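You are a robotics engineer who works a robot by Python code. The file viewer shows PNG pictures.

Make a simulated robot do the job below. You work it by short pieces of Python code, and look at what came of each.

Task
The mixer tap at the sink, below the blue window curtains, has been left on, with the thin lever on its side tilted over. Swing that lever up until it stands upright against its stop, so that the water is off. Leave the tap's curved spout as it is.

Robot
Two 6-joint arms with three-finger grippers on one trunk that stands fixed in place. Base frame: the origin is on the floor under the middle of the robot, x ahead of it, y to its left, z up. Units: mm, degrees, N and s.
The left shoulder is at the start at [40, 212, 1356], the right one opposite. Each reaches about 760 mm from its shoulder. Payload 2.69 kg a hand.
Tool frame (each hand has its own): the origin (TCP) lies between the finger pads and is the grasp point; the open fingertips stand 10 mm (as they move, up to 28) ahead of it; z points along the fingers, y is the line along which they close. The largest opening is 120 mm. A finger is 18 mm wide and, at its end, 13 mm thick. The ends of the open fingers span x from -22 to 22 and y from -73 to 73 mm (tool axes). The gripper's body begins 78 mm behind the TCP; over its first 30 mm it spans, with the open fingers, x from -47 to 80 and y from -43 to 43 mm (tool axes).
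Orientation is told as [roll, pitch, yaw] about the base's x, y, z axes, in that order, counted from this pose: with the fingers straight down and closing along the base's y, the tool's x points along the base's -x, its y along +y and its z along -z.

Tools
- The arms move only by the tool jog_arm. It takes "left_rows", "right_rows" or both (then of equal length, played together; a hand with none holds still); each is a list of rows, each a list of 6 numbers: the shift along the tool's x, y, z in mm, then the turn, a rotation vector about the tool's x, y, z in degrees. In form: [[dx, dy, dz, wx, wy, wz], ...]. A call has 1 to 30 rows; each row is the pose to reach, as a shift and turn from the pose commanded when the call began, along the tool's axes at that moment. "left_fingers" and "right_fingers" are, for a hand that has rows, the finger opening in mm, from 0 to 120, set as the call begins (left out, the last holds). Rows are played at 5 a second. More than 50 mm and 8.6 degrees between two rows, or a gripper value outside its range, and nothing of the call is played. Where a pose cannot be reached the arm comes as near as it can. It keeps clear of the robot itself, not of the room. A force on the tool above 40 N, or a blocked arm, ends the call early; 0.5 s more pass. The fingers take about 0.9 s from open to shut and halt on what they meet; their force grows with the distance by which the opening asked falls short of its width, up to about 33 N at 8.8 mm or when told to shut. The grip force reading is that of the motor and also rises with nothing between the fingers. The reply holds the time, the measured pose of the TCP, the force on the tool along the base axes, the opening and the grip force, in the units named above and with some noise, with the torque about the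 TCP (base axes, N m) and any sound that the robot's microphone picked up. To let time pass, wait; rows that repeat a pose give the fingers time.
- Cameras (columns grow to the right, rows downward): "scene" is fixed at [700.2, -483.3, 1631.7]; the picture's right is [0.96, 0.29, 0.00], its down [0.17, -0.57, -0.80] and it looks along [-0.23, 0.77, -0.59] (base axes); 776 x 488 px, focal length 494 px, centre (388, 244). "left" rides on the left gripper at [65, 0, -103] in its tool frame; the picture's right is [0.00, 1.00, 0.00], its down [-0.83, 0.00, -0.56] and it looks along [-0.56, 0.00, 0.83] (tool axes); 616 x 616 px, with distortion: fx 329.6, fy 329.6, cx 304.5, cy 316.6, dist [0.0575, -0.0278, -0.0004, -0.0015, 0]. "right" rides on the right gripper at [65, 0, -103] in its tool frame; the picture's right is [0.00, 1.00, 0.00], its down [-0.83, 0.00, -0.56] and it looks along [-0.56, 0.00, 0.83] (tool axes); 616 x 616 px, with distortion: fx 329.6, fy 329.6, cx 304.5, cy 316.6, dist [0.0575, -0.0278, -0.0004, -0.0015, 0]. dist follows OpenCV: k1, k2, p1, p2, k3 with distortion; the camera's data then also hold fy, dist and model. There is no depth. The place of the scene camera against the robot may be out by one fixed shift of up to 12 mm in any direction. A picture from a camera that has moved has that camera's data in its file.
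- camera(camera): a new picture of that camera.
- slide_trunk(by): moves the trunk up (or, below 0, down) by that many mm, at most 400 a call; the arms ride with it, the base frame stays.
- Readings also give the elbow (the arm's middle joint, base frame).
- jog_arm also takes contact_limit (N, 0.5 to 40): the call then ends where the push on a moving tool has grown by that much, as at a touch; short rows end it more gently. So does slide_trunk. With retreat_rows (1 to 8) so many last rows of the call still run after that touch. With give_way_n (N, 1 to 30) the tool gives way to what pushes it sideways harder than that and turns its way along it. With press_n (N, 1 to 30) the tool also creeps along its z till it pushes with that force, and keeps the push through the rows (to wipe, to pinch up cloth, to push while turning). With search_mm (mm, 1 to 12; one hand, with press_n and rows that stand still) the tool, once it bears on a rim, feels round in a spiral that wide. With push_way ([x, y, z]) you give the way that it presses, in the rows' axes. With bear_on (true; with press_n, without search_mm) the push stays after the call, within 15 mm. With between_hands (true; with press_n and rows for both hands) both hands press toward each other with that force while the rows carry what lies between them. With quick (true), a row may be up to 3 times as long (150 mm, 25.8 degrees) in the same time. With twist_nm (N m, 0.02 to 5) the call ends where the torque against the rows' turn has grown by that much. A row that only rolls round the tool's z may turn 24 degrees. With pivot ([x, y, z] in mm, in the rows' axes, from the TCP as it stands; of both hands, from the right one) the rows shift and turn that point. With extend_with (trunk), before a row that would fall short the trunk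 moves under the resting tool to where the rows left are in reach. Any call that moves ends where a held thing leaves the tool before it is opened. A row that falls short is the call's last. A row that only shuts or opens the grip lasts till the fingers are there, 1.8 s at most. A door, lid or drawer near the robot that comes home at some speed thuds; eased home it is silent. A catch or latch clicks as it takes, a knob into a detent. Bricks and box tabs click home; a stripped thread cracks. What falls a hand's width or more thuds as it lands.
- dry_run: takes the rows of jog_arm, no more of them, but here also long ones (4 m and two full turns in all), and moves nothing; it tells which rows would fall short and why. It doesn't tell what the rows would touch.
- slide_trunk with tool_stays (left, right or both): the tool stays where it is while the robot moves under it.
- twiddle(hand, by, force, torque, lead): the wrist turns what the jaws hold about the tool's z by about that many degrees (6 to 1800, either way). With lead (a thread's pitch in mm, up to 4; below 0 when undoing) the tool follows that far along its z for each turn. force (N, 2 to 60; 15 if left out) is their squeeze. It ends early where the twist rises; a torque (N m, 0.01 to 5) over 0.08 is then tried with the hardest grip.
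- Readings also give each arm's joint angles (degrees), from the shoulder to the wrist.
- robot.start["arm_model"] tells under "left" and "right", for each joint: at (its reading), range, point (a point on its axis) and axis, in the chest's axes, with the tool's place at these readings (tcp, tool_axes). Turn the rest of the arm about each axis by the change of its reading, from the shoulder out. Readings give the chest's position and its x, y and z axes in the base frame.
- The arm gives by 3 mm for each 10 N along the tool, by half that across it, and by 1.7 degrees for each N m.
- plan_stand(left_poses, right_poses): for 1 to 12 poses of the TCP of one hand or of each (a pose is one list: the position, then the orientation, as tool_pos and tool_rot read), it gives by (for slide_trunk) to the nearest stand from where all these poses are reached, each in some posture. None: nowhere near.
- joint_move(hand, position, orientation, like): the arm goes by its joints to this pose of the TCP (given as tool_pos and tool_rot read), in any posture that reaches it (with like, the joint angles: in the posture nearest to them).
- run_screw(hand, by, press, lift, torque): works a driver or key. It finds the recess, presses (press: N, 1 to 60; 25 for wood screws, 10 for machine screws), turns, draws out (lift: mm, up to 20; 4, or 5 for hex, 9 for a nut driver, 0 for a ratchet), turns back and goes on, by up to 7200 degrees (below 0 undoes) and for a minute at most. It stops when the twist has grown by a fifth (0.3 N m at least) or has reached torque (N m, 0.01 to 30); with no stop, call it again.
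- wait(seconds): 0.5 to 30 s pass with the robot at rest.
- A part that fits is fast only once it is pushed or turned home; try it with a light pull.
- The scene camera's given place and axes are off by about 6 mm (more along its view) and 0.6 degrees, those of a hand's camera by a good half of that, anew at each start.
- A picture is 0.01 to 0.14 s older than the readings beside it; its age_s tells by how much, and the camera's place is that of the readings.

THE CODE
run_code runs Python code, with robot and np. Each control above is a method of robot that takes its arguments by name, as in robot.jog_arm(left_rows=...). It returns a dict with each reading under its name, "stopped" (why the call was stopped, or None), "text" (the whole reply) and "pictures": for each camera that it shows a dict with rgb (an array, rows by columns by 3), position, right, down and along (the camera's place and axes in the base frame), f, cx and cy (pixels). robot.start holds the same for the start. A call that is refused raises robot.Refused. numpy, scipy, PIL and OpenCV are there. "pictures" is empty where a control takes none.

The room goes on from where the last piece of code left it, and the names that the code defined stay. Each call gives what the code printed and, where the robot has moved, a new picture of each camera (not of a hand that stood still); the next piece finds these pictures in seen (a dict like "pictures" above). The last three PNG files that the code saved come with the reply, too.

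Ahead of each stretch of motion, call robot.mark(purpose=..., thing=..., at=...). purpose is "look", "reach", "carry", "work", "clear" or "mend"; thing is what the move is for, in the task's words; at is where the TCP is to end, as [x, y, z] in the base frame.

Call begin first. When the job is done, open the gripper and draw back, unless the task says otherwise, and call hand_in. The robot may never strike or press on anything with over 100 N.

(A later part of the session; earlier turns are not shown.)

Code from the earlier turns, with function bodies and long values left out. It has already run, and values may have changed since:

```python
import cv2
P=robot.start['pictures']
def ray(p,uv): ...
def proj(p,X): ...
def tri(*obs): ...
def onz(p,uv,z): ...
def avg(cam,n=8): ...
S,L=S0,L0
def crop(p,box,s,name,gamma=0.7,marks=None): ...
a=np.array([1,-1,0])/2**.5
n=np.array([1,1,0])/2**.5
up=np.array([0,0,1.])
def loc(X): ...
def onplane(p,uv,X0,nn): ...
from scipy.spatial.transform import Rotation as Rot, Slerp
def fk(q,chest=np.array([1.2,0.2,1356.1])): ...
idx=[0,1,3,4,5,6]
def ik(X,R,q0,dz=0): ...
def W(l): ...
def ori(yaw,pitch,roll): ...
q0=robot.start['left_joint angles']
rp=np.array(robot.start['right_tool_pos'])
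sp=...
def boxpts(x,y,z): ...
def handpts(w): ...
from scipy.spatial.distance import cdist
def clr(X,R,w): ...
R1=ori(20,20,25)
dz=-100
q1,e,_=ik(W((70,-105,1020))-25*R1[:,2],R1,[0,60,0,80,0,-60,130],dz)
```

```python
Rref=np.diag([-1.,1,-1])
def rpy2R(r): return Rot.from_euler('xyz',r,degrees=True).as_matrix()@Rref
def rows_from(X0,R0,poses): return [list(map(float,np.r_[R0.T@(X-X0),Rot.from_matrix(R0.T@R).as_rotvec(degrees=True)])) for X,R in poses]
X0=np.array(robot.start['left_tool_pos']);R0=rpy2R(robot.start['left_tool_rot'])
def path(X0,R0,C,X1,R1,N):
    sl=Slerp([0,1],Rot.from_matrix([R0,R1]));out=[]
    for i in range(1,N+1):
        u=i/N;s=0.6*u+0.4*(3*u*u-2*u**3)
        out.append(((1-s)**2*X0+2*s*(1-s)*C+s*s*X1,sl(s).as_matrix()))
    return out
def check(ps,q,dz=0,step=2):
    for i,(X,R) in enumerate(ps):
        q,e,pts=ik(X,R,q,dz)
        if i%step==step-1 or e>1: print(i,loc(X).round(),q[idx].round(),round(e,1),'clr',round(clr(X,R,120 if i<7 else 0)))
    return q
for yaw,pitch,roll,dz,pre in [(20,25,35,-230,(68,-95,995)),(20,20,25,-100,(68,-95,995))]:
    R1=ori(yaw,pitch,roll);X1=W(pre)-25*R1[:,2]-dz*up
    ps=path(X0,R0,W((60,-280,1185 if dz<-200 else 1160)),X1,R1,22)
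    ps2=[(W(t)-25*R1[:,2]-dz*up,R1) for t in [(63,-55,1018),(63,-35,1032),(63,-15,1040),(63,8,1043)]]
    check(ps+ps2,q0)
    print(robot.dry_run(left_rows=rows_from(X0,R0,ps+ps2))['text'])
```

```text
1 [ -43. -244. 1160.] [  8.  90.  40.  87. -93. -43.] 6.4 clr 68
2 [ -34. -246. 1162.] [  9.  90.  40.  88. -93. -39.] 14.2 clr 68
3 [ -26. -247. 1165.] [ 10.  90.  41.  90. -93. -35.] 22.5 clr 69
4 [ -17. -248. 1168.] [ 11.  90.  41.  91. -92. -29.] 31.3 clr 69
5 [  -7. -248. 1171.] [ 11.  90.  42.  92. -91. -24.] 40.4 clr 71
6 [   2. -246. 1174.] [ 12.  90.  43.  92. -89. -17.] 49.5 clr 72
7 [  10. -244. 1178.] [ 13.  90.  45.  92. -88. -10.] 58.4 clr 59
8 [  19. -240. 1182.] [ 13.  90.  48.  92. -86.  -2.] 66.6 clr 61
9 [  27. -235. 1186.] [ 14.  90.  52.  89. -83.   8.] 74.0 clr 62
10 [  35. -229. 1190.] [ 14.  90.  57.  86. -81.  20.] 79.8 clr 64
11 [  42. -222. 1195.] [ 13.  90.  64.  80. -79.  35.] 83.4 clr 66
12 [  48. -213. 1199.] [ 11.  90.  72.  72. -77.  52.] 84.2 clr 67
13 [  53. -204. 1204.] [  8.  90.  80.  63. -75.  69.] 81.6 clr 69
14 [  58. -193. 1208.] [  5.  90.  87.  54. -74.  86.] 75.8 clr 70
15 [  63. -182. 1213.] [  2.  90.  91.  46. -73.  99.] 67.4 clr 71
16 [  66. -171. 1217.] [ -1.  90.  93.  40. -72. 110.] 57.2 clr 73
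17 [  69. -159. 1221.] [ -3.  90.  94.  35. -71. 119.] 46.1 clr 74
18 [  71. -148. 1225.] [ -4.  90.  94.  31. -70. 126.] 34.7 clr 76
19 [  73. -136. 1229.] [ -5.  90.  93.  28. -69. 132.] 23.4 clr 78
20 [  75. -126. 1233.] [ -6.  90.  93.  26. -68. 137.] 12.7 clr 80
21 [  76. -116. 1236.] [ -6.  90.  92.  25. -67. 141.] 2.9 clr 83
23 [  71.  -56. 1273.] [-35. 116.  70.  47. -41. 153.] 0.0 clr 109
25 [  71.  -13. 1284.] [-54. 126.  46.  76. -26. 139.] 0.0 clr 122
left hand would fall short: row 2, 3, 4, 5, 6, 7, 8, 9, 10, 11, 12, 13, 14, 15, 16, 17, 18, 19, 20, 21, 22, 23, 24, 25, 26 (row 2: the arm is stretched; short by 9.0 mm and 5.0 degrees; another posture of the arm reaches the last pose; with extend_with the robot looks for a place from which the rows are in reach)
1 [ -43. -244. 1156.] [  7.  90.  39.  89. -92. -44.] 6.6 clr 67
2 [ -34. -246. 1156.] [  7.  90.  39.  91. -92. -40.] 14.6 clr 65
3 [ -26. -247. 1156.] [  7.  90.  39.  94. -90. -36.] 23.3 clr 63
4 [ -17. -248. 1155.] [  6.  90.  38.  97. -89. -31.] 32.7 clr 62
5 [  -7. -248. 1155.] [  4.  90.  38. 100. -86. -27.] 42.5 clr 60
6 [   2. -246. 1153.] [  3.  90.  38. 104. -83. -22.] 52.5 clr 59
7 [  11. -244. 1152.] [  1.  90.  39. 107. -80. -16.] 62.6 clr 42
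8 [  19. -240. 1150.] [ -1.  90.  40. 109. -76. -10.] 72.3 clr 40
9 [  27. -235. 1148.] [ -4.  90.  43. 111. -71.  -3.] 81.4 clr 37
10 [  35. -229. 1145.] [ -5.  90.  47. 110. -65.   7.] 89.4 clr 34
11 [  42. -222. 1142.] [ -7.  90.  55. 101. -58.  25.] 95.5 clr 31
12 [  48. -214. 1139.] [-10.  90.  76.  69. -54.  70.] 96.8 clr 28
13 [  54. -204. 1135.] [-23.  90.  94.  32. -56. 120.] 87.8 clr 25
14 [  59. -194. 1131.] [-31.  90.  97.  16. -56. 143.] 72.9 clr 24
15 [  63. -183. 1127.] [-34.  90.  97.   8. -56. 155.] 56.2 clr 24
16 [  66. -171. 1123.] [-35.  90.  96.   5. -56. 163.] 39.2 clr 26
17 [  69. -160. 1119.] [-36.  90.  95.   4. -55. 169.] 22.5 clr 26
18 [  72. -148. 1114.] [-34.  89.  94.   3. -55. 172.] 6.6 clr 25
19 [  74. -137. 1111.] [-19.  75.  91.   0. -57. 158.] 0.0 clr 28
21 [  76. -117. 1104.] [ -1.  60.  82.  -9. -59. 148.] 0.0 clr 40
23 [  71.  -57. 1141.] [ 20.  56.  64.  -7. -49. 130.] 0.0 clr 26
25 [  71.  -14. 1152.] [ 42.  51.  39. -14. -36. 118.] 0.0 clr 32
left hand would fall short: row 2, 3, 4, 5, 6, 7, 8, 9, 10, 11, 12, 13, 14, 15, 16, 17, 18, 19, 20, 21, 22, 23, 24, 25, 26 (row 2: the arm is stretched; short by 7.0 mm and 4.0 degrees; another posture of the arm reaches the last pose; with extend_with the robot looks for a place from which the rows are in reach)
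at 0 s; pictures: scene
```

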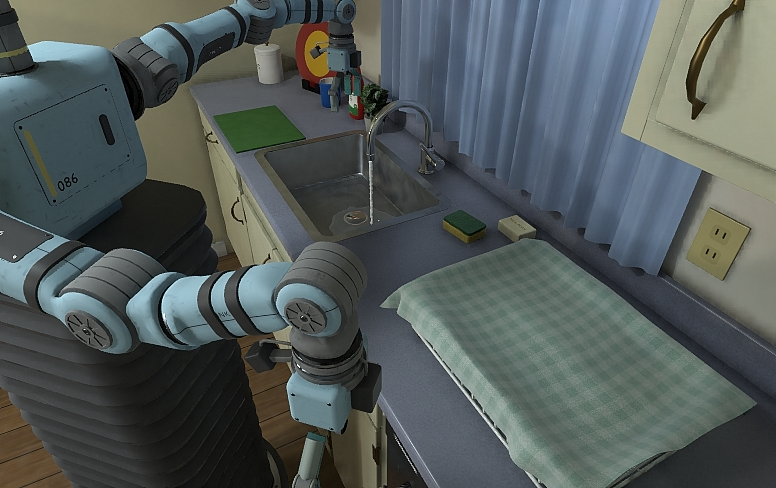

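```python
def swingtwist(R0,R1,s,t):
    z0,z1=R0[:,2],R1[:,2];ax=np.cross(z0,z1);ang=np.arctan2(np.linalg.norm(ax),z0@z1);ax/=np.linalg.norm(ax)
    D=(Rot.from_rotvec(ax*ang).as_matrix()@R0).T@R1;tw=np.arctan2(D[1,0],D[0,0])
    return Rot.from_rotvec(ax*ang*s).as_matrix()@R0@Rot.from_rotvec([0,0,tw*t]).as_matrix()
def wpath(X0,R0,q0,X1,R1,q1,N,bump=np.zeros(7),k=0):
    out=[];q0=np.array(q0)
    def tc(q,R): return fk(q)[2][5]+220.3*R[:,2]
    e0=X0-tc(q0,R0);e1=X1-tc(q1,R1)
    for i in range(1,N+1):
        u=i/N;s=0.6*u+0.4*(3*u*u-2*u**3)
        R=swingtwist(R0,R1,s+k*s*(1-s),s)
        out.append((tc(q0*(1-s)+q1*s+4*s*(1-s)*np.array(bump),R)+e0*(1-s)+e1*s,R))
    return out
for yaw,pitch,roll,dz,pre,seed,bump in [(20,25,35,-230,(68,-95,995),[-35,110,0,90,25,-60,160],[0,0,0,10,0,0,0]),(20,20,25,-100,(68,-95,995),[0,60,0,80,-9,-59,148],[15,0,0,22,0,0,0])]:
    R1=ori(yaw,pitch,roll);X1=W(pre)-25*R1[:,2]-dz*up
    q1,e,_=ik(X1,R1,seed);print(q1,e)
    ps=wpath(X0,R0,q0,X1,R1,q1,22,bump)
    ps2=[(W(t)-25*R1[:,2]-dz*up,R1) for t in [(63,-55,1018),(63,-35,1032),(63,-15,1040),(63,8,1043)]]
    check(ps+ps2,q0)
    print(robot.dry_run(left_rows=rows_from(X0,R0,ps+ps2))['text'])
```

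```text
[ -5.94  89.99   0.    91.85  24.56 -67.13 140.5 ] 2.931025948512572
1 [ -45. -223. 1142.] [-32. 102.  37. 122. -75. -45.] 0.0 clr 45
3 [ -29. -204. 1129.] [-29. 100.  45. 115. -68. -28.] 0.0 clr 17
5 [ -11. -186. 1120.] [-26.  99.  53. 105. -61.  -7.] 0.0 clr -5
7 [   8. -169. 1118.] [-22.  97.  61.  92. -57.  17.] 0.0 clr -11
9 [  26. -156. 1123.] [-17.  94.  68.  77. -56.  41.] 0.0 clr -3
11 [  41. -145. 1135.] [-10.  90.  75.  61. -60.  62.] 0.3 clr 6
13 [  54. -136. 1153.] [ -9.  90.  80.  51. -60.  84.] 1.3 clr 14
14 [  59. -132. 1164.] [ -9.  90.  83.  47. -61.  94.] 1.7 clr 21
15 [  63. -129. 1174.] [ -9.  90.  85.  42. -62. 103.] 2.0 clr 30
16 [  66. -126. 1186.] [ -8.  90.  86.  39. -63. 111.] 2.2 clr 39
17 [  69. -124. 1197.] [ -8.  90.  88.  35. -64. 118.] 2.5 clr 49
18 [  72. -121. 1208.] [ -7.  90.  89.  32. -65. 125.] 2.6 clr 58
19 [  73. -119. 1218.] [ -7.  90.  90.  29. -66. 131.] 2.8 clr 67
20 [  75. -118. 1227.] [ -6.  90.  91.  27. -67. 136.] 2.9 clr 75
21 [  76. -116. 1236.] [ -6.  90.  92.  25. -67. 141.] 2.9 clr 83
23 [  71.  -56. 1273.] [-35. 116.  70.  47. -41. 153.] 0.0 clr 109
25 [  71.  -13. 1284.] [-54. 126.  46.  76. -26. 139.] 0.0 clr 122
left hand would fall short: row 14, 18, 19, 20, 21, 22 (row 14: the arm can't take that pose from this posture; short by 6.0 mm and 4.0 degrees; another posture of the arm reaches the last pose; with extend_with the robot looks for a place from which the rows are in reach)
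[ -0.83  60.43   0.    82.41  -8.58 -58.78 148.  ] 5.058340332298188e-13
1 [ -45. -224. 1136.] [-29. 100.  39. 117. -75. -43.] 0.0 clr 43
3 [ -24. -206. 1118.] [-22.  96.  49. 105. -69. -22.] 0.0 clr 12
5 [   2. -189. 1107.] [-15.  93.  59.  90. -65.   2.] 0.0 clr -7
7 [  28. -174. 1105.] [-15.  92.  68.  79. -60.  28.] 0.0 clr -2
9 [  52. -162. 1109.] [-22.  96.  76.  72. -53.  58.] 0.0 clr 13
11 [  70. -151. 1116.] [-29. 101.  81.  61. -48.  89.] 0.0 clr 25
13 [  81. -140. 1122.] [-36. 105.  85.  49. -46. 121.] 0.0 clr 33
15 [  86. -131. 1123.] [-44. 110.  86.  37. -46. 151.] 0.0 clr 37
17 [  86. -123. 1120.] [-48. 110.  87.  27. -48. 172.] 7.9 clr 39
18 [  85. -120. 1117.] [-41. 103.  89.  21. -50. 172.] 20.6 clr 39
19 [  82. -118. 1113.] [-34.  94.  91.  13. -52. 172.] 28.2 clr 39
21 [  76. -117. 1104.] [ -1.  60.  82.  -9. -59. 148.] 0.0 clr 40
23 [  71.  -57. 1141.] [ 20.  56.  64.  -7. -49. 130.] 0.0 clr 26
25 [  71.  -14. 1152.] [ 42.  51.  39. -14. -36. 118.] 0.0 clr 32
every row is in reach
at 0 s; pictures: scene
```

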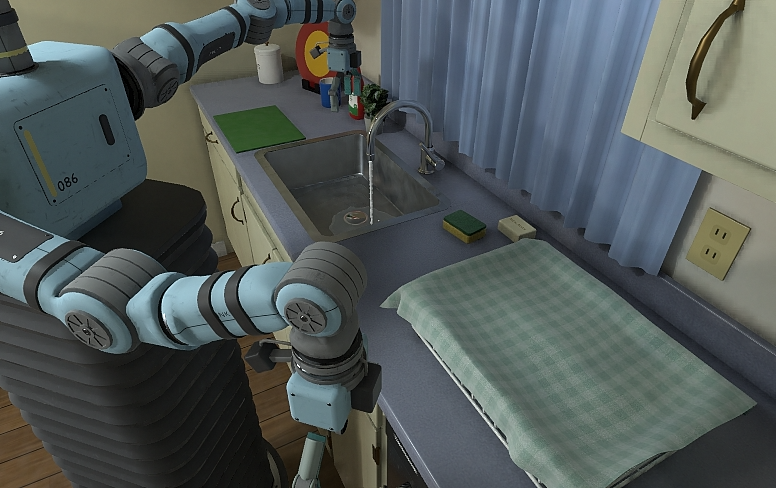

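```python
from scipy.optimize import minimize
dz=-100;R1=ori(20,20,25);pre=(84,-112,1018)
X1=W(pre)-25*R1[:,2]-dz*up
q1,e,_=ik(X1,R1,[0,60,0,80,-9,-59,148]);print(q1,e,clr(X1,R1,0),clr(X1+dz*up,R1,0))
N=22
def mk(x): return wpath(X0,R0,q0,X1,R1,q1,N,[x[0],x[1],0,x[2],0,0,0],x[3]/30)
def cost(x):
    ps=mk(x);Xs=np.array([X0]+[p[0] for p in ps])
    c=np.array([clr(X,R,120 if i<5 else 60 if i<7 else 0) for i,(X,R) in enumerate(ps)])
    return np.linalg.norm(np.diff(Xs,axis=0),axis=1).sum()+.3*(np.maximum(50-c,0)**2).sum()+.02*np.sum(x**2)+.2*(np.diff(Xs,2,axis=0)**2).sum()
o=minimize(cost,np.array([25,-10,22,-10.]),method='Nelder-Mead',options=dict(maxfev=300));print(o.x,o.fun)
ps=mk(o.x)
for i,(X,R) in enumerate(ps):
    u=(i+1)/N;s=0.6*u+0.4*(3*u*u-2*u**3)
    sd=np.array(q0)*(1-s)+q1*s+4*s*(1-s)*np.array([o.x[0],o.x[1],0,o.x[2],0,0,0])
    q,e,pts=ik(X,R,sd);print(i,loc(X).round(),q[idx].round(),round(e,1),round(clr(X,R,120 if i<7 else 0)),round(np.degrees(Rot.from_matrix(R@(ps[i-1][1] if i else R0).T).magnitude()),1))
ps2=[(W(t)-25*R1[:,2]-dz*up,R1) for t in [(68,-80,1018),(63,-55,1018),(63,-35,1032),(63,-15,1040),(63,8,1043)]]
print(robot.dry_run(left_rows=rows_from(X0,R0,ps+ps2))['text'])
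crop(S,(330,70,470,200),6,'a.png',marks=sp)
crop(L,(250,230,500,480),3,'b.png',marks=sp[::2])
```

```text
[ -3.8   64.15   0.    91.54  -5.48 -66.76 149.65] 3.3501904774555784e-13 49.76652153515144 53.140410981183564
[ 24.61   8.48  12.97 -31.44] 293.56500641000497
0 [ -47. -239. 1159.] [-31. 102.  34. 122. -83. -51.] 0.0 66 3.9
1 [ -36. -237. 1162.] [-27. 102.  37. 118. -83. -43.] 0.0 62 4.4
2 [ -25. -236. 1166.] [-22. 102.  42. 114. -84. -34.] 0.0 59 5.0
3 [ -12. -234. 1170.] [-17. 101.  46. 109. -84. -25.] 0.0 58 5.5
4 [  -0. -233. 1175.] [-13. 100.  50. 105. -85. -14.] 0.0 59 5.9
5 [  12. -231. 1179.] [ -9.  99.  55. 101. -86.  -4.] 0.0 61 6.3
6 [  24. -228. 1183.] [ -5.  98.  59.  97. -86.   7.] 0.0 63 6.7
7 [  35. -224. 1185.] [ -1.  97.  63.  92. -87.  17.] 0.0 54 7.1
8 [  45. -220. 1186.] [  2.  95.  67.  88. -87.  28.] 0.0 55 7.4
9 [  54. -213. 1186.] [  5.  94.  71.  83. -86.  39.] 0.0 56 7.7
10 [  63. -205. 1184.] [  7.  91.  74.  77. -86.  49.] 0.0 55 7.9
11 [  70. -196. 1181.] [  7.  90.  77.  72. -84.  59.] 0.0 54 8.2
12 [  77. -186. 1176.] [  8.  87.  80.  66. -83.  69.] 0.0 52 8.3
13 [  82. -175. 1171.] [  8.  85.  83.  59. -81.  79.] 0.0 50 8.4
14 [  87. -164. 1165.] [  8.  82.  85.  51. -80.  89.] 0.0 49 8.4
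15 [  91. -154. 1159.] [  7.  79.  87.  43. -77.  98.] 0.0 49 8.4
16 [  93. -145. 1153.] [  6.  77.  88.  35. -75. 107.] 0.0 49 8.2
17 [  95. -138. 1147.] [  4.  74.  89.  27. -73. 116.] 0.0 50 7.9
18 [  95. -133. 1141.] [  2.  71.  90.  18. -71. 125.] 0.0 50 7.6
19 [  95. -131. 1135.] [  0.  69.  91.  10. -69. 134.] 0.0 51 7.1
20 [  94. -132. 1131.] [ -2.  66.  91.   2. -68. 142.] 0.0 50 6.5
21 [  92. -134. 1127.] [ -4.  64.  92.  -5. -67. 150.] 0.0 50 5.7
every row is in reach
at 0 s; pictures: scene, a.png, b.png
```

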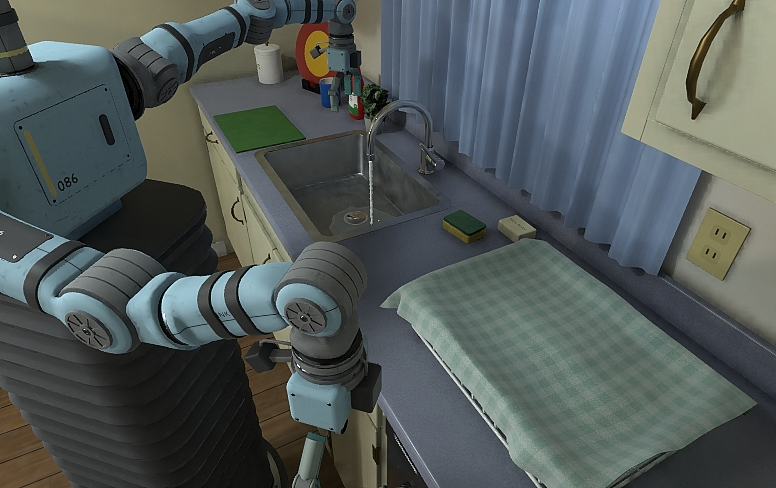

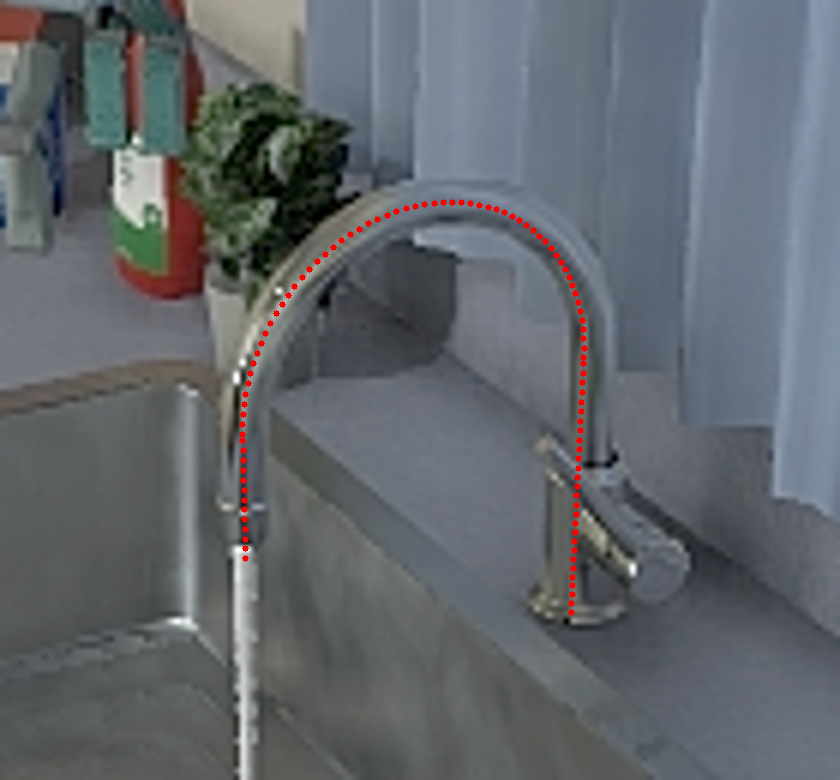

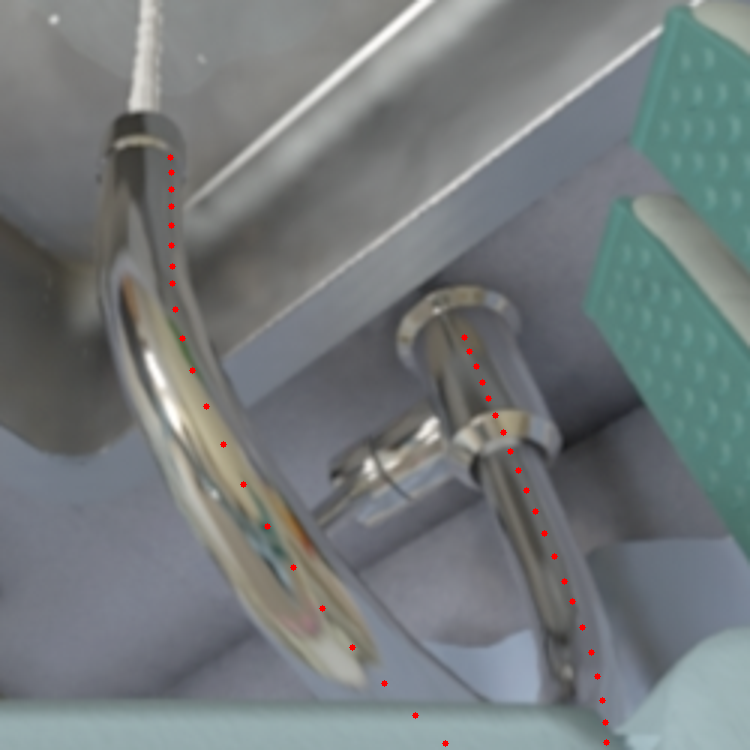

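```python
def show(r):
    X=np.array(r['left_tool_pos']);R=rpy2R(r['left_tool_rot'])
    print(r['stopped'],'tcp',loc(X),'tip',loc(X+25*R[:,2]),'roterr',np.degrees(Rot.from_matrix(R@R1.T).magnitude()).round(2));print(r['text']);return X,R
robot.mark(purpose='reach',thing='the thin lever of the mixer tap',at=[float(v) for v in X1])
r=robot.jog_arm(left_rows=rows_from(X0,R0,ps),left_fingers=0)
X,R=show(r)
```

```text
None tcp [  92.35 -134.35 1125.8 ] tip [  84.4  -112.22 1117.31] roterr 0.28
clock: 5.0
left_tool_pos: [386.2, 682.1, 1125.8]
left_tool_rot: [-68.3, -23.3, 145.8]
left_contact_force: [0.6, 0.5, 0.1]
left_moment: [-0.06, 0.02, 0.02]
left_width: 0.1
left_grip_force: 26.6
left_joint angles: [-3.6, 63.7, 0.0, 91.6, -6.0, -66.7, 149.4]
left_elbow: [59.6, 477.5, 1224.6]
right_tool_pos: [553.1, -212.6, 1135.4]
right_tool_rot: [-0.1, 0.1, 0.0]
right_contact_force: [-0.4, -0.5, -0.2]
right_moment: [0.01, -0.04, -0.01]
right_width: 120.1
right_grip_force: 0.1
right_joint angles: [69.8, 0.0, 0.0, 45.2, 0.0, -115.0, 0.0]
right_elbow: [323.3, -207.9, 1279.4]
left joints allow a turn about the tool's z of: [320.0, -20.0]
trunk travel left (down, up): [-483.0, 15.0]
chest position: [1.2, 0.0, 1356.6]
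chest axes: [[1.0, 0.0, -0.0002], [0.0, 1.0, -0.0002], [0.0002, 0.0002, 1.0]]
at 5 s; pictures: scene, left
```

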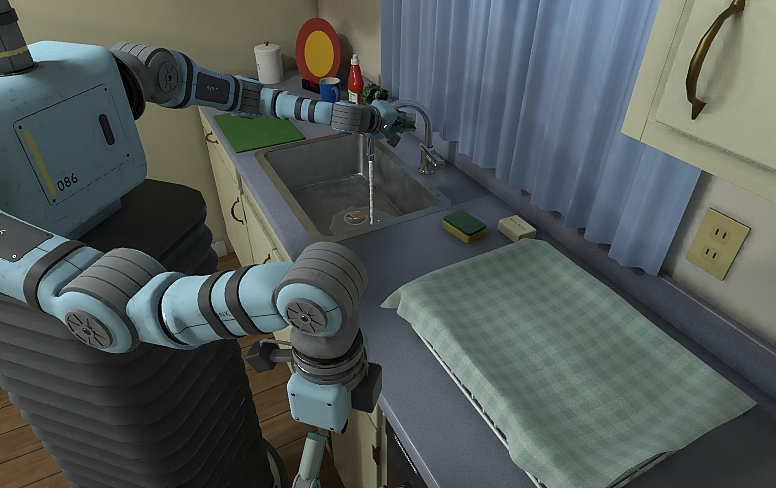

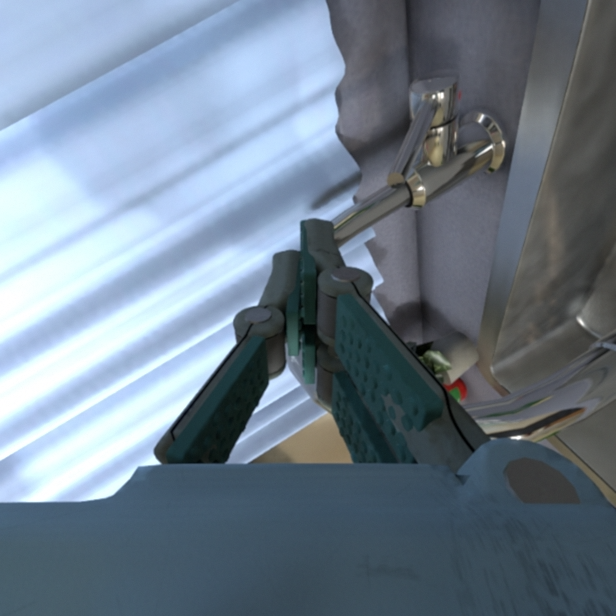

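```python
L1=avg('left')
crop(L1,(370,60,520,220),6,'a.png')
for nm,obs in [('tip',[(S,(420.1,143.4)),(L1,(395.5,179.5))]),('root',[(L,(368.5,390.5)),(L1,(430,99))]),('base',[(L,(402.8,340.3)),(L1,(479,143))]),('collar',[(L,(418.5,379.5)),(L1,(410,189))])]:
    X_,e=tri(*obs);print(nm,loc(X_),e)
```

```text
tip [  64.85  -62.61 1039.36] [4.0, 4.0]
root [ 63.6   -7.88 962.97] [3.0, 3.0]
base [  0.82   0.67 907.14] [1.5, 1.5]
collar [  0.29  -2.19 981.64] [0.6, 0.6]
at 5 s; pictures: a.png
```

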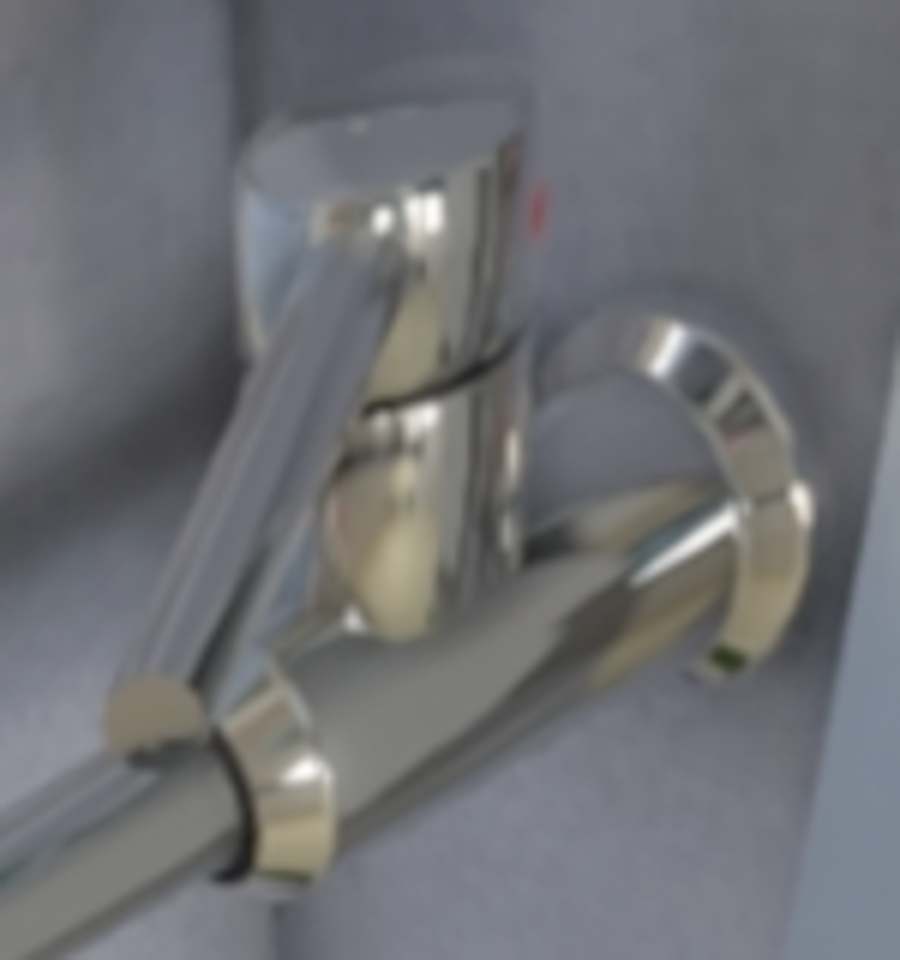

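```python
robot.mark(purpose='reach',thing='the thin lever of the mixer tap',at=[float(v) for v in X1+dz*up])
r=robot.slide_trunk(by=dz)
X,R=show(r)
L2=avg('left')
crop(L2,(220,40,420,300),4,'a.png')
print(proj(L2,W((65,-63,1039))))
```

```text
None tcp [  93.2  -134.92 1024.6 ] tip [  85.24 -112.8  1016.07] roterr 0.21
clock: 6.9
left_tool_pos: [386.4, 681.1, 1024.6]
left_tool_rot: [-68.2, -23.3, 145.8]
left_contact_force: [0.5, -0.3, -0.5]
left_moment: [0.02, 0.02, 0.01]
left_width: 0.1
left_grip_force: 26.7
left_joint angles: [-3.5, 63.7, 0.0, 91.6, -5.9, -66.7, 149.3]
left_elbow: [61.8, 477.7, 1125.0]
right_tool_pos: [552.3, -211.4, 1036.9]
right_tool_rot: [-0.1, 0.1, 0.0]
right_contact_force: [0.4, 0.1, 0.5]
right_moment: [-0.01, 0.0, 0.0]
right_width: 120.1
right_grip_force: 0.1
right_joint angles: [69.9, -0.1, 0.0, 45.2, -0.1, -115.1, 0.0]
right_elbow: [325.9, -210.9, 1182.8]
trunk travel left (down, up): [-383.0, 115.0]
chest position: [0.8, -0.2, 1256.0]
chest axes: [[1.0, 0.0, 0.0], [0.0, 1.0, -0.0002], [0.0, 0.0002, 1.0]]
[[242.87 272.17]]
at 7 s; pictures: scene, right, left, a.png
```

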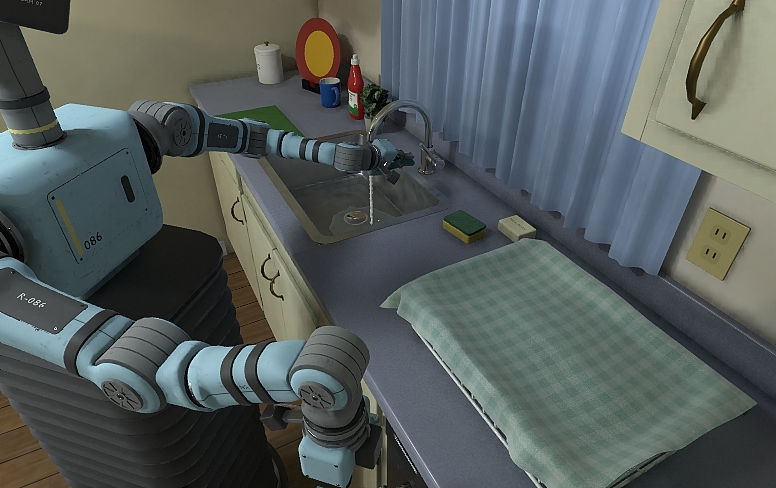

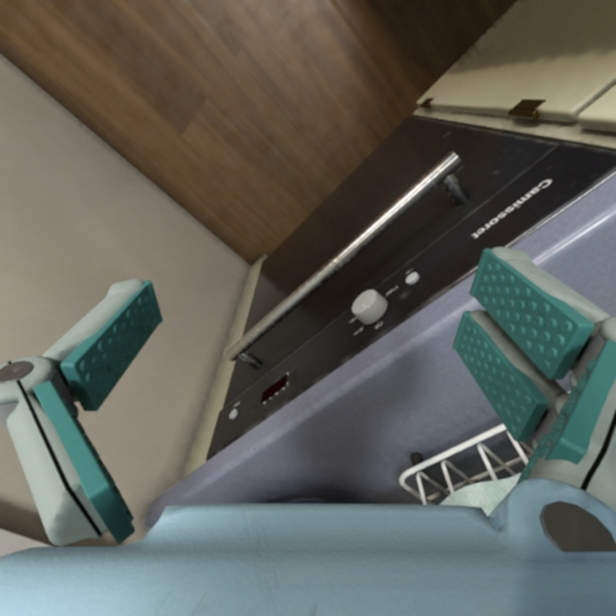

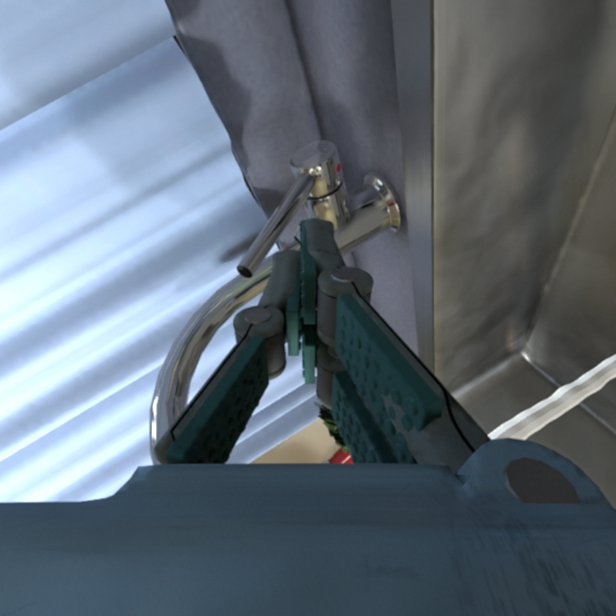

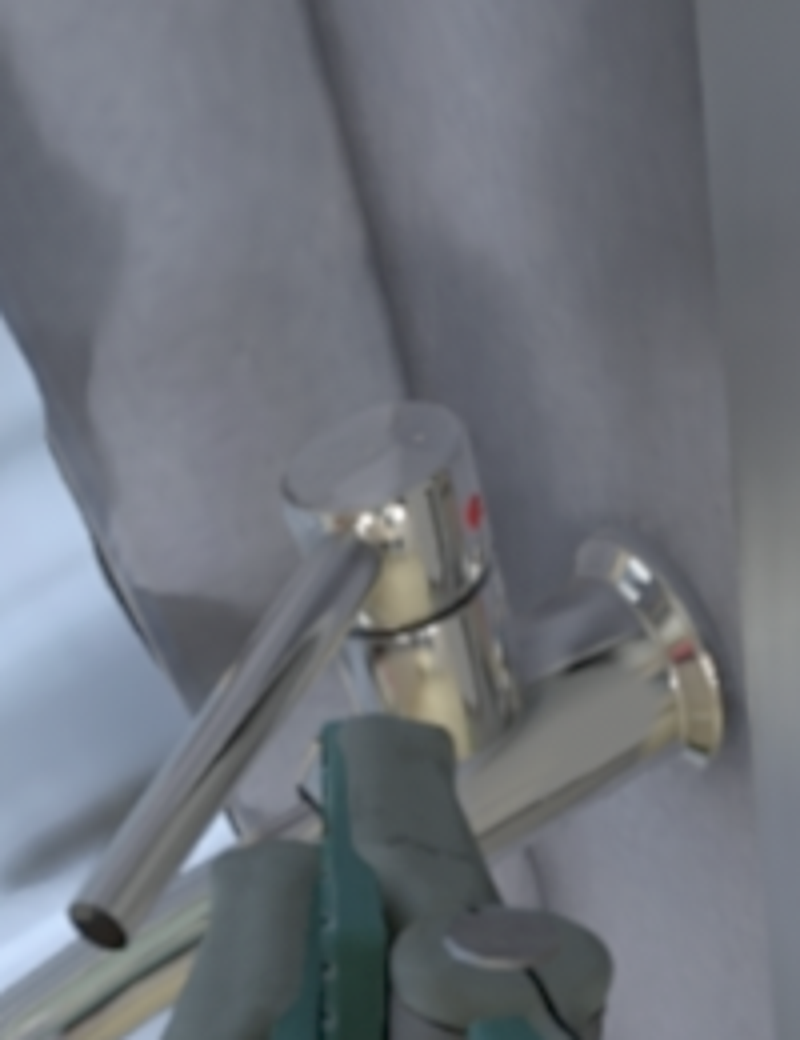

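```python
c1=lambda u,v:(370+u/6-.5,60+v/6-.5);c2=lambda u,v:(220+u/4-.5,40+v/4-.5)
for nm,obs in [('tip',[(L1,c1(154,720)),(L2,c2(99,926))]),('root',[(L1,c1(352,262)),(L2,c2(350,552))]),('red',[(L1,c1(539,213)),(L2,c2(475,513))]),('cap',[(L1,c1(383,150)),(L2,c2(372,456))]),('cap3',[(L1,c1(383,150)),(L2,c2(372,456)),(L,(365.3,395))])]:
    X_,e=tri(*obs);print(nm,loc(X_),e)
# finger tips in tool frame
for uv,xx in [(c2(215,852),9),(c2(318,843),9),(c2(325,722),22),(c2(450,728),22),(c2(265,841),9)]:
    print(R.T@(onplane(L2,uv,X+xx*R[:,0],R[:,0])-X))
print(R.T@(L2['position']-X),R.T@L2['along'],R.T@L2['right'])
print(np.stack([a,n,up])@R)
```

```text
tip [  68.19  -66.91 1037.85] [0.1, 0.1]
root [ 63.27  -8.23 968.49] [0.2, 0.2]
red [ 59.73 -12.89 946.47] [0.3, 0.3]
cap [ 68.59   2.79 955.76] [1.1, 1.1]
cap3 [ 72.09  -3.87 959.14] [2.0, 1.5, 0.8]
[  9.   -13.24  29.93]
[ 9.   -2.26 32.28]
[22.   -1.32 32.6 ]
[22.   11.39 30.42]
[ 9.   -8.04 32.89]
[  64.95    0.77 -102.75] [-0.56 -0.01  0.83] [-0.01  1.    0.  ]
[[ 0.9  -0.29 -0.32]
 [ 0.17 -0.43  0.88]
 [-0.4  -0.85 -0.34]]
at 7 s; pictures: none, as the robot has not moved
```

```python
ct=np.array([0,-11,27.])
def arc(th,r=82,gap=0):
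    t=np.radians(th);d=np.array([0,-np.sin(t),np.cos(t)]);m=np.array([0,np.cos(t),np.sin(t)])
    return W(np.array([65.5,0,957.5])+r*d-(5+gap)*m)-R1@ct
Xp=arc(40,gap=9)
C=Xp-18*n-4*up
app=[((1-s)**2*X+2*s*(1-s)*C+s*s*Xp,R1) for s in [.2,.48,.76,1]]
ths=list(np.linspace(43,6,12))+list(np.linspace(4,-3.5,7))
push=[(arc(t),R1) for t in ths]
print(loc(X),loc(Xp),loc(push[-1][0]),[round(clr(p,q,0)) for p,q in app+push])
d=robot.dry_run(left_rows=rows_from(X,R,app+push))['text'];print(d)
if 'every row is in reach' in d:
    robot.mark(purpose='reach',thing='the thin lever of the mixer tap',at=[float(v) for v in Xp])
    r=robot.jog_arm(left_rows=rows_from(X,R,app));X,R=show(r)
    if r['stopped'] is None and np.linalg.norm(r['left_contact_force'])<3:
        robot.mark(purpose='work',thing='the thin lever of the mixer tap',at=[float(v) for v in arc(0)])
        r=robot.jog_arm(left_rows=rows_from(X,R,push),contact_limit=11);X,R=show(r)
        print('contact',loc(X+R@ct))
```

```text
[  93.2  -134.92 1024.6 ] [  70.98  -92.07 1011.18] [  70.98  -28.62 1039.52] [48, 40, 31, 28, 28, 28, 29, 30, 31, 32, 34, 35, 37, 38, 37, 34, 32, 31, 31, 30, 29, 28, 28]
every row is in reach
None tcp [  70.07  -90.86 1012.1 ] tip [  62.08  -68.77 1003.55] roterr 0.17
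clock: 8.1
left_tool_pos: [401.2, 728.6, 1012.1]
left_tool_rot: [-68.1, -23.5, 145.8]
left_contact_force: [0.8, 0.0, 0.0]
left_moment: [0.0, 0.02, 0.01]
left_width: 0.1
left_grip_force: 26.4
left_joint angles: [7.0, 58.6, 0.0, 74.3, -8.0, -53.7, 141.2]
left_elbow: [87.4, 460.1, 1109.5]
right_tool_pos: [553.2, -211.1, 1036.4]
right_tool_rot: [-0.1, 0.1, 0.0]
right_contact_force: [-0.4, 0.1, 0.9]
right_moment: [0.01, -0.01, 0.0]
right_width: 120.1
right_grip_force: 0.0
right_joint angles: [69.8, -0.1, 0.0, 45.3, -0.1, -115.1, 0.0]
right_elbow: [325.9, -210.9, 1182.8]
left joints allow a turn about the tool's z of: [310.0, -30.0]
trunk travel left (down, up): [-383.0, 115.0]
chest position: [1.2, -0.1, 1256.2]
chest axes: [[1.0, 0.0, -0.0004], [0.0, 1.0, -0.0003], [0.0004, 0.0003, 1.0]]
None tcp [  71.56  -33.38 1039.3 ] tip [  63.32  -11.39 1030.71] roterr 0.53
clock: 12.1
left_tool_pos: [442.9, 768.2, 1039.3]
left_tool_rot: [-68.0, -23.5, 146.4]
left_contact_force: [-4.5, -5.8, -2.3]
left_moment: [-0.05, 0.04, 0.03]
left_width: 0.1
left_grip_force: 26.8
left_joint angles: [32.9, 51.7, 0.0, 49.1, -11.9, -41.5, 123.3]
left_elbow: [161.9, 439.4, 1121.0]
right_tool_pos: [550.7, -213.5, 1035.8]
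right_tool_rot: [-0.1, 0.0, 0.0]
right_contact_force: [-0.3, 0.6, -0.8]
right_moment: [-0.01, 0.03, 0.01]
right_width: 120.1
right_grip_force: 0.0
right_joint angles: [69.8, 0.0, 0.0, 45.2, 0.0, -115.1, 0.0]
right_elbow: [325.9, -210.9, 1182.8]
left joints allow a turn about the tool's z of: [290.0, -50.0]
trunk travel left (down, up): [-383.0, 115.0]
chest position: [-0.8, -1.6, 1254.5]
chest axes: [[1.0, 0.0001, 0.0008], [-0.0001, 1.0, 0.0012], [-0.0008, -0.0012, 1.0]]
contact [  65.83   -4.79 1039.38]
at 12 s; pictures: scene, left
```

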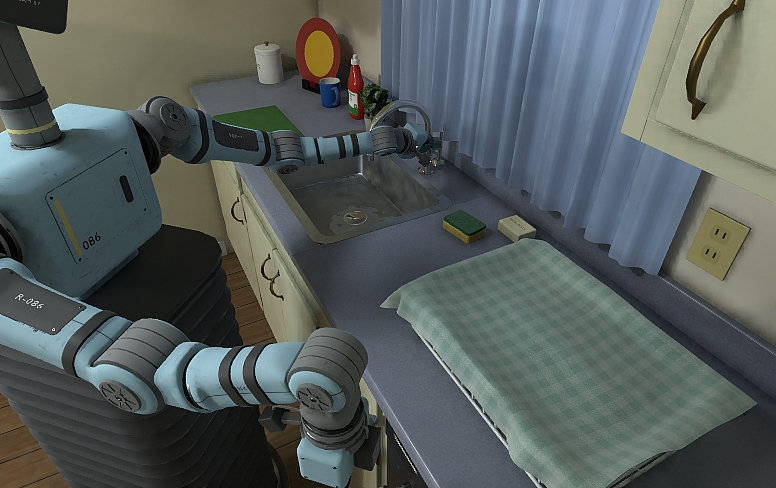

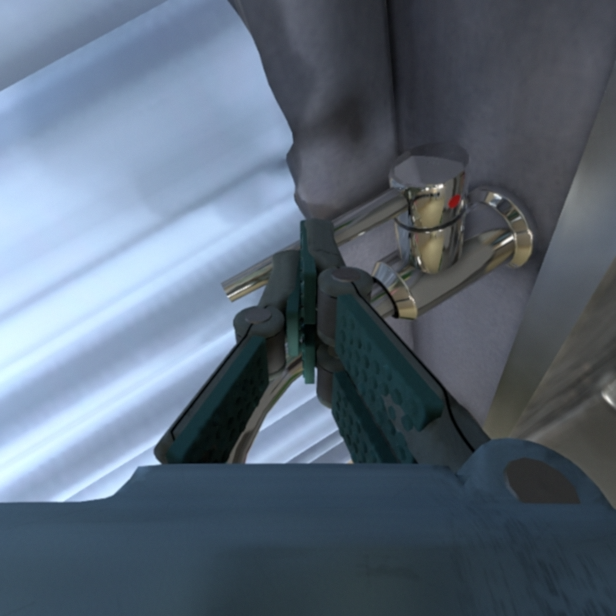

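```python
L3=avg('left')
crop(L3,(200,130,550,340),4,'a.png')
for aa in [(63.3,68.2),(63,63),(62,66)]:
    rt=loc(onplane(L3,(404,198),W((aa[0],0,0)),a));tp=loc(onplane(L3,(226,292),W((aa[1],0,0)),a))
    print(rt,tp,np.degrees(np.arctan2(rt[1]-tp[1],tp[2]-rt[2])),np.linalg.norm(tp-rt))
print('red',loc(onplane(L3,(454,201),W((59.7,0,0)),a)))
```

```text
[ 63.3   -3.42 971.89] [  68.2    -1.01 1062.79] -1.521071089544194 91.05696124436531
[ 63.    -3.09 971.66] [  63.      5.16 1063.57] -5.1330380222710135 92.27805848445942
[ 62.    -1.99 970.9 ] [  66.      1.6  1063.12] -2.228741695806168 92.37533421832575
red [ 59.7  -17.99 956.99]
at 12 s; pictures: a.png
```

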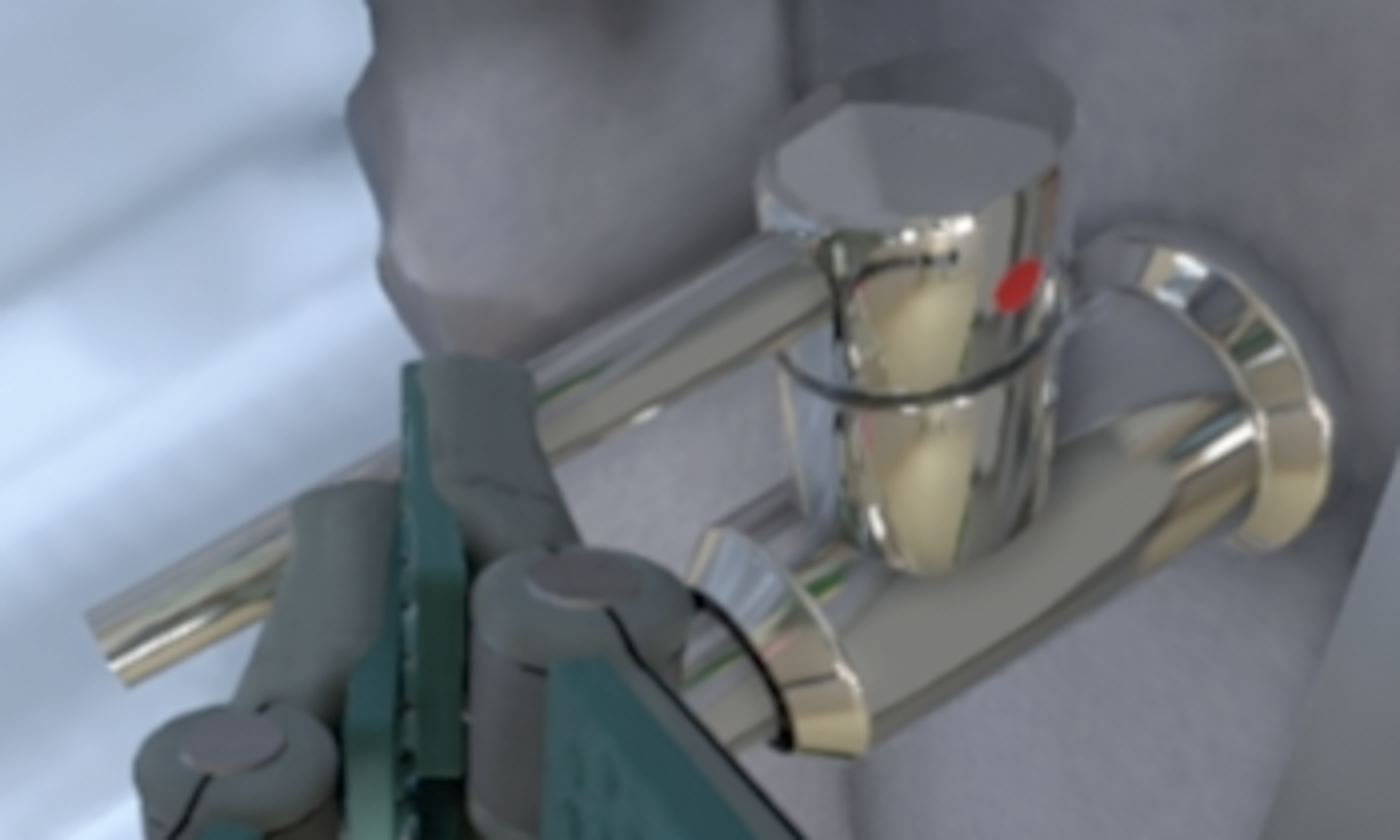

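```python
Xa=X.copy()
robot.mark(purpose='work',thing='the thin lever of the mixer tap',at=[float(v) for v in X+1*n])
r=robot.jog_arm(left_rows=rows_from(X,R,[(X+1.5*n,R),(X+3*n,R)]),contact_limit=6);X,R=show(r)
print('moved',loc(X)-loc(Xa),'push',-np.array(r['left_contact_force'])@n)
L4=avg('left')
g=lambda p:cv2.cvtColor(p['rgb'],cv2.COLOR_RGB2GRAY)
p0=np.float32([[227,293],[454,201],[522,240],[408,308],[425,228]]).reshape(-1,1,2)
p1,_,_=cv2.calcOpticalFlowPyrLK(g(L3),g(L4),p0,None,winSize=(15,15))
for u,v,aa in zip(p0[:,0],p1[:,0],[68.2,59.7,10,0,48]):
    print(v-u,loc(onplane(L4,v,W((aa,0,0)),a))-loc(onplane(L3,u,W((aa,0,0)),a)))
```

```text
stopped in row 2 (left hand): the force on the tool changed by as much as was asked; the commanded pose now lies on the row's line, as far along as the tool got tcp [  71.77  -33.3  1039.3 ] tip [  63.46  -11.33 1030.75] roterr 0.68
clock: 13.3
left_tool_pos: [443.1, 768.1, 1039.3]
left_tool_rot: [-68.1, -23.5, 146.6]
left_contact_force: [-6.3, -6.5, 0.0]
left_moment: [-0.05, 0.06, 0.04]
left_width: 0.1
left_grip_force: 27.0
left_joint angles: [33.3, 51.5, 0.0, 48.8, -12.3, -41.8, 123.2]
left_elbow: [161.4, 440.7, 1118.9]
right_tool_pos: [550.3, -213.7, 1036.1]
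right_tool_rot: [-0.1, 0.0, 0.0]
right_contact_force: [-0.8, -0.4, -0.1]
right_moment: [-0.01, -0.01, -0.03]
right_width: 120.1
right_grip_force: 0.1
right_joint angles: [69.8, 0.0, 0.0, 45.2, 0.0, -115.1, 0.0]
right_elbow: [325.9, -210.9, 1182.8]
left joints allow a turn about the tool's z of: [290.0, -50.0]
trunk travel left (down, up): [-383.0, 114.0]
chest position: [-1.2, -1.3, 1254.5]
chest axes: [[1.0, 0.0, 0.0012], [0.0, 1.0, 0.0009], [-0.0012, -0.0009, 1.0]]
stopped in row 2 (left hand): the force on the tool changed by as much as was asked; the commanded pose now lies on the row's line, as far along as the tool got
moved [0.21 0.07 0.  ] push 9.050966799187806
[0.17 0.09] [ 0.    0.45 -0.06]
[-0.65  0.95] [-0.    0.15  2.06]
[-0.55 -0.36] [-0.    0.87  1.72]
[-0.5  -0.25] [0.   0.96 1.06]
[-0.61  0.05] [0.   0.61 1.46]
at 13 s; pictures: scene
```

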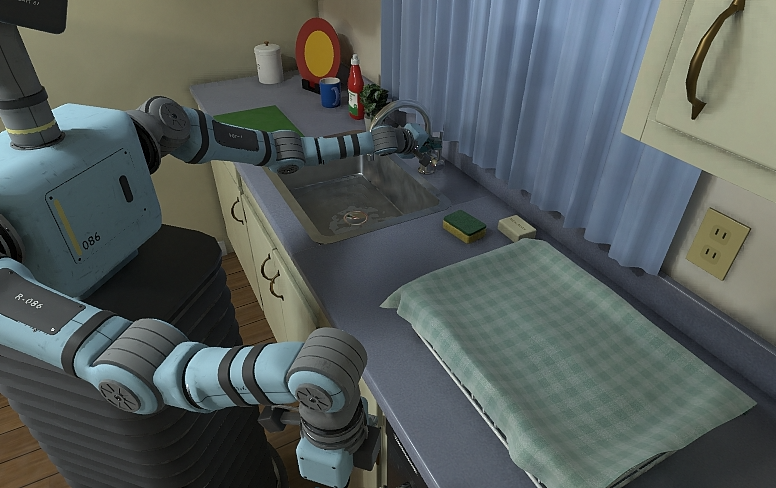

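```python
Xm=W((84,-70,1041));Xe=W((135,-150,1055))
b1=[(X+(Xm-X)*s,R1) for s in [.4,1]];b2=[(Xm+(Xe-Xm)*s,R1) for s in [.22,.45,.68,.87,1]]
print([round(clr(p,q,120)) for p,q in b2])
d=robot.dry_run(left_rows=rows_from(X,R,b1+b2))['text'];print(d)
if 'every row is in reach' in d:
    robot.mark(purpose='clear',thing='the thin lever of the mixer tap',at=[float(v) for v in Xe])
    r=robot.jog_arm(left_rows=rows_from(X,R,b1));X=np.array(r['left_tool_pos']);R=rpy2R(r['left_tool_rot'])
    if r['stopped'] is None: r=robot.jog_arm(left_rows=rows_from(X,R,b2),left_fingers=120)
    X,R=show(r)
S5=avg('scene');L5=avg('left')
crop(S5,(330,70,470,240),6,'a.png',marks=sp[::4])
crop(L5,(180,130,420,370),4,'b.png')
```

```text
[52, 59, 68, 73, 78]
every row is in reach
None tcp [ 137.74 -149.91 1055.6 ] tip [ 129.83 -127.82 1046.96] roterr 0.34
clock: 16.8
left_tool_pos: [407.3, 639.0, 1055.6]
left_tool_rot: [-67.9, -23.3, 145.6]
left_contact_force: [-0.2, -0.4, -0.3]
left_moment: [0.02, 0.0, -0.02]
left_width: 119.7
left_grip_force: 0.0
left_joint angles: [4.7, 58.6, 0.0, 99.5, -7.1, -77.7, 140.0]
left_elbow: [79.9, 464.8, 1107.3]
right_tool_pos: [553.2, -212.4, 1035.7]
right_tool_rot: [-0.1, 0.1, 0.0]
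right_contact_force: [-1.3, -0.1, 0.2]
right_moment: [-0.03, -0.01, 0.01]
right_width: 120.1
right_grip_force: 0.1
right_joint angles: [69.8, 0.0, 0.0, 45.2, 0.0, -115.1, 0.0]
right_elbow: [325.9, -210.9, 1182.8]
left joints allow a turn about the tool's z of: [310.0, -30.0]
trunk travel left (down, up): [-383.0, 114.0]
chest position: [0.6, 0.8, 1256.1]
chest axes: [[1.0, 0.0, -0.0003], [0.0, 1.0, -0.0001], [0.0003, 0.0001, 1.0]]
at 17 s; pictures: scene, left, a.png, b.png
```

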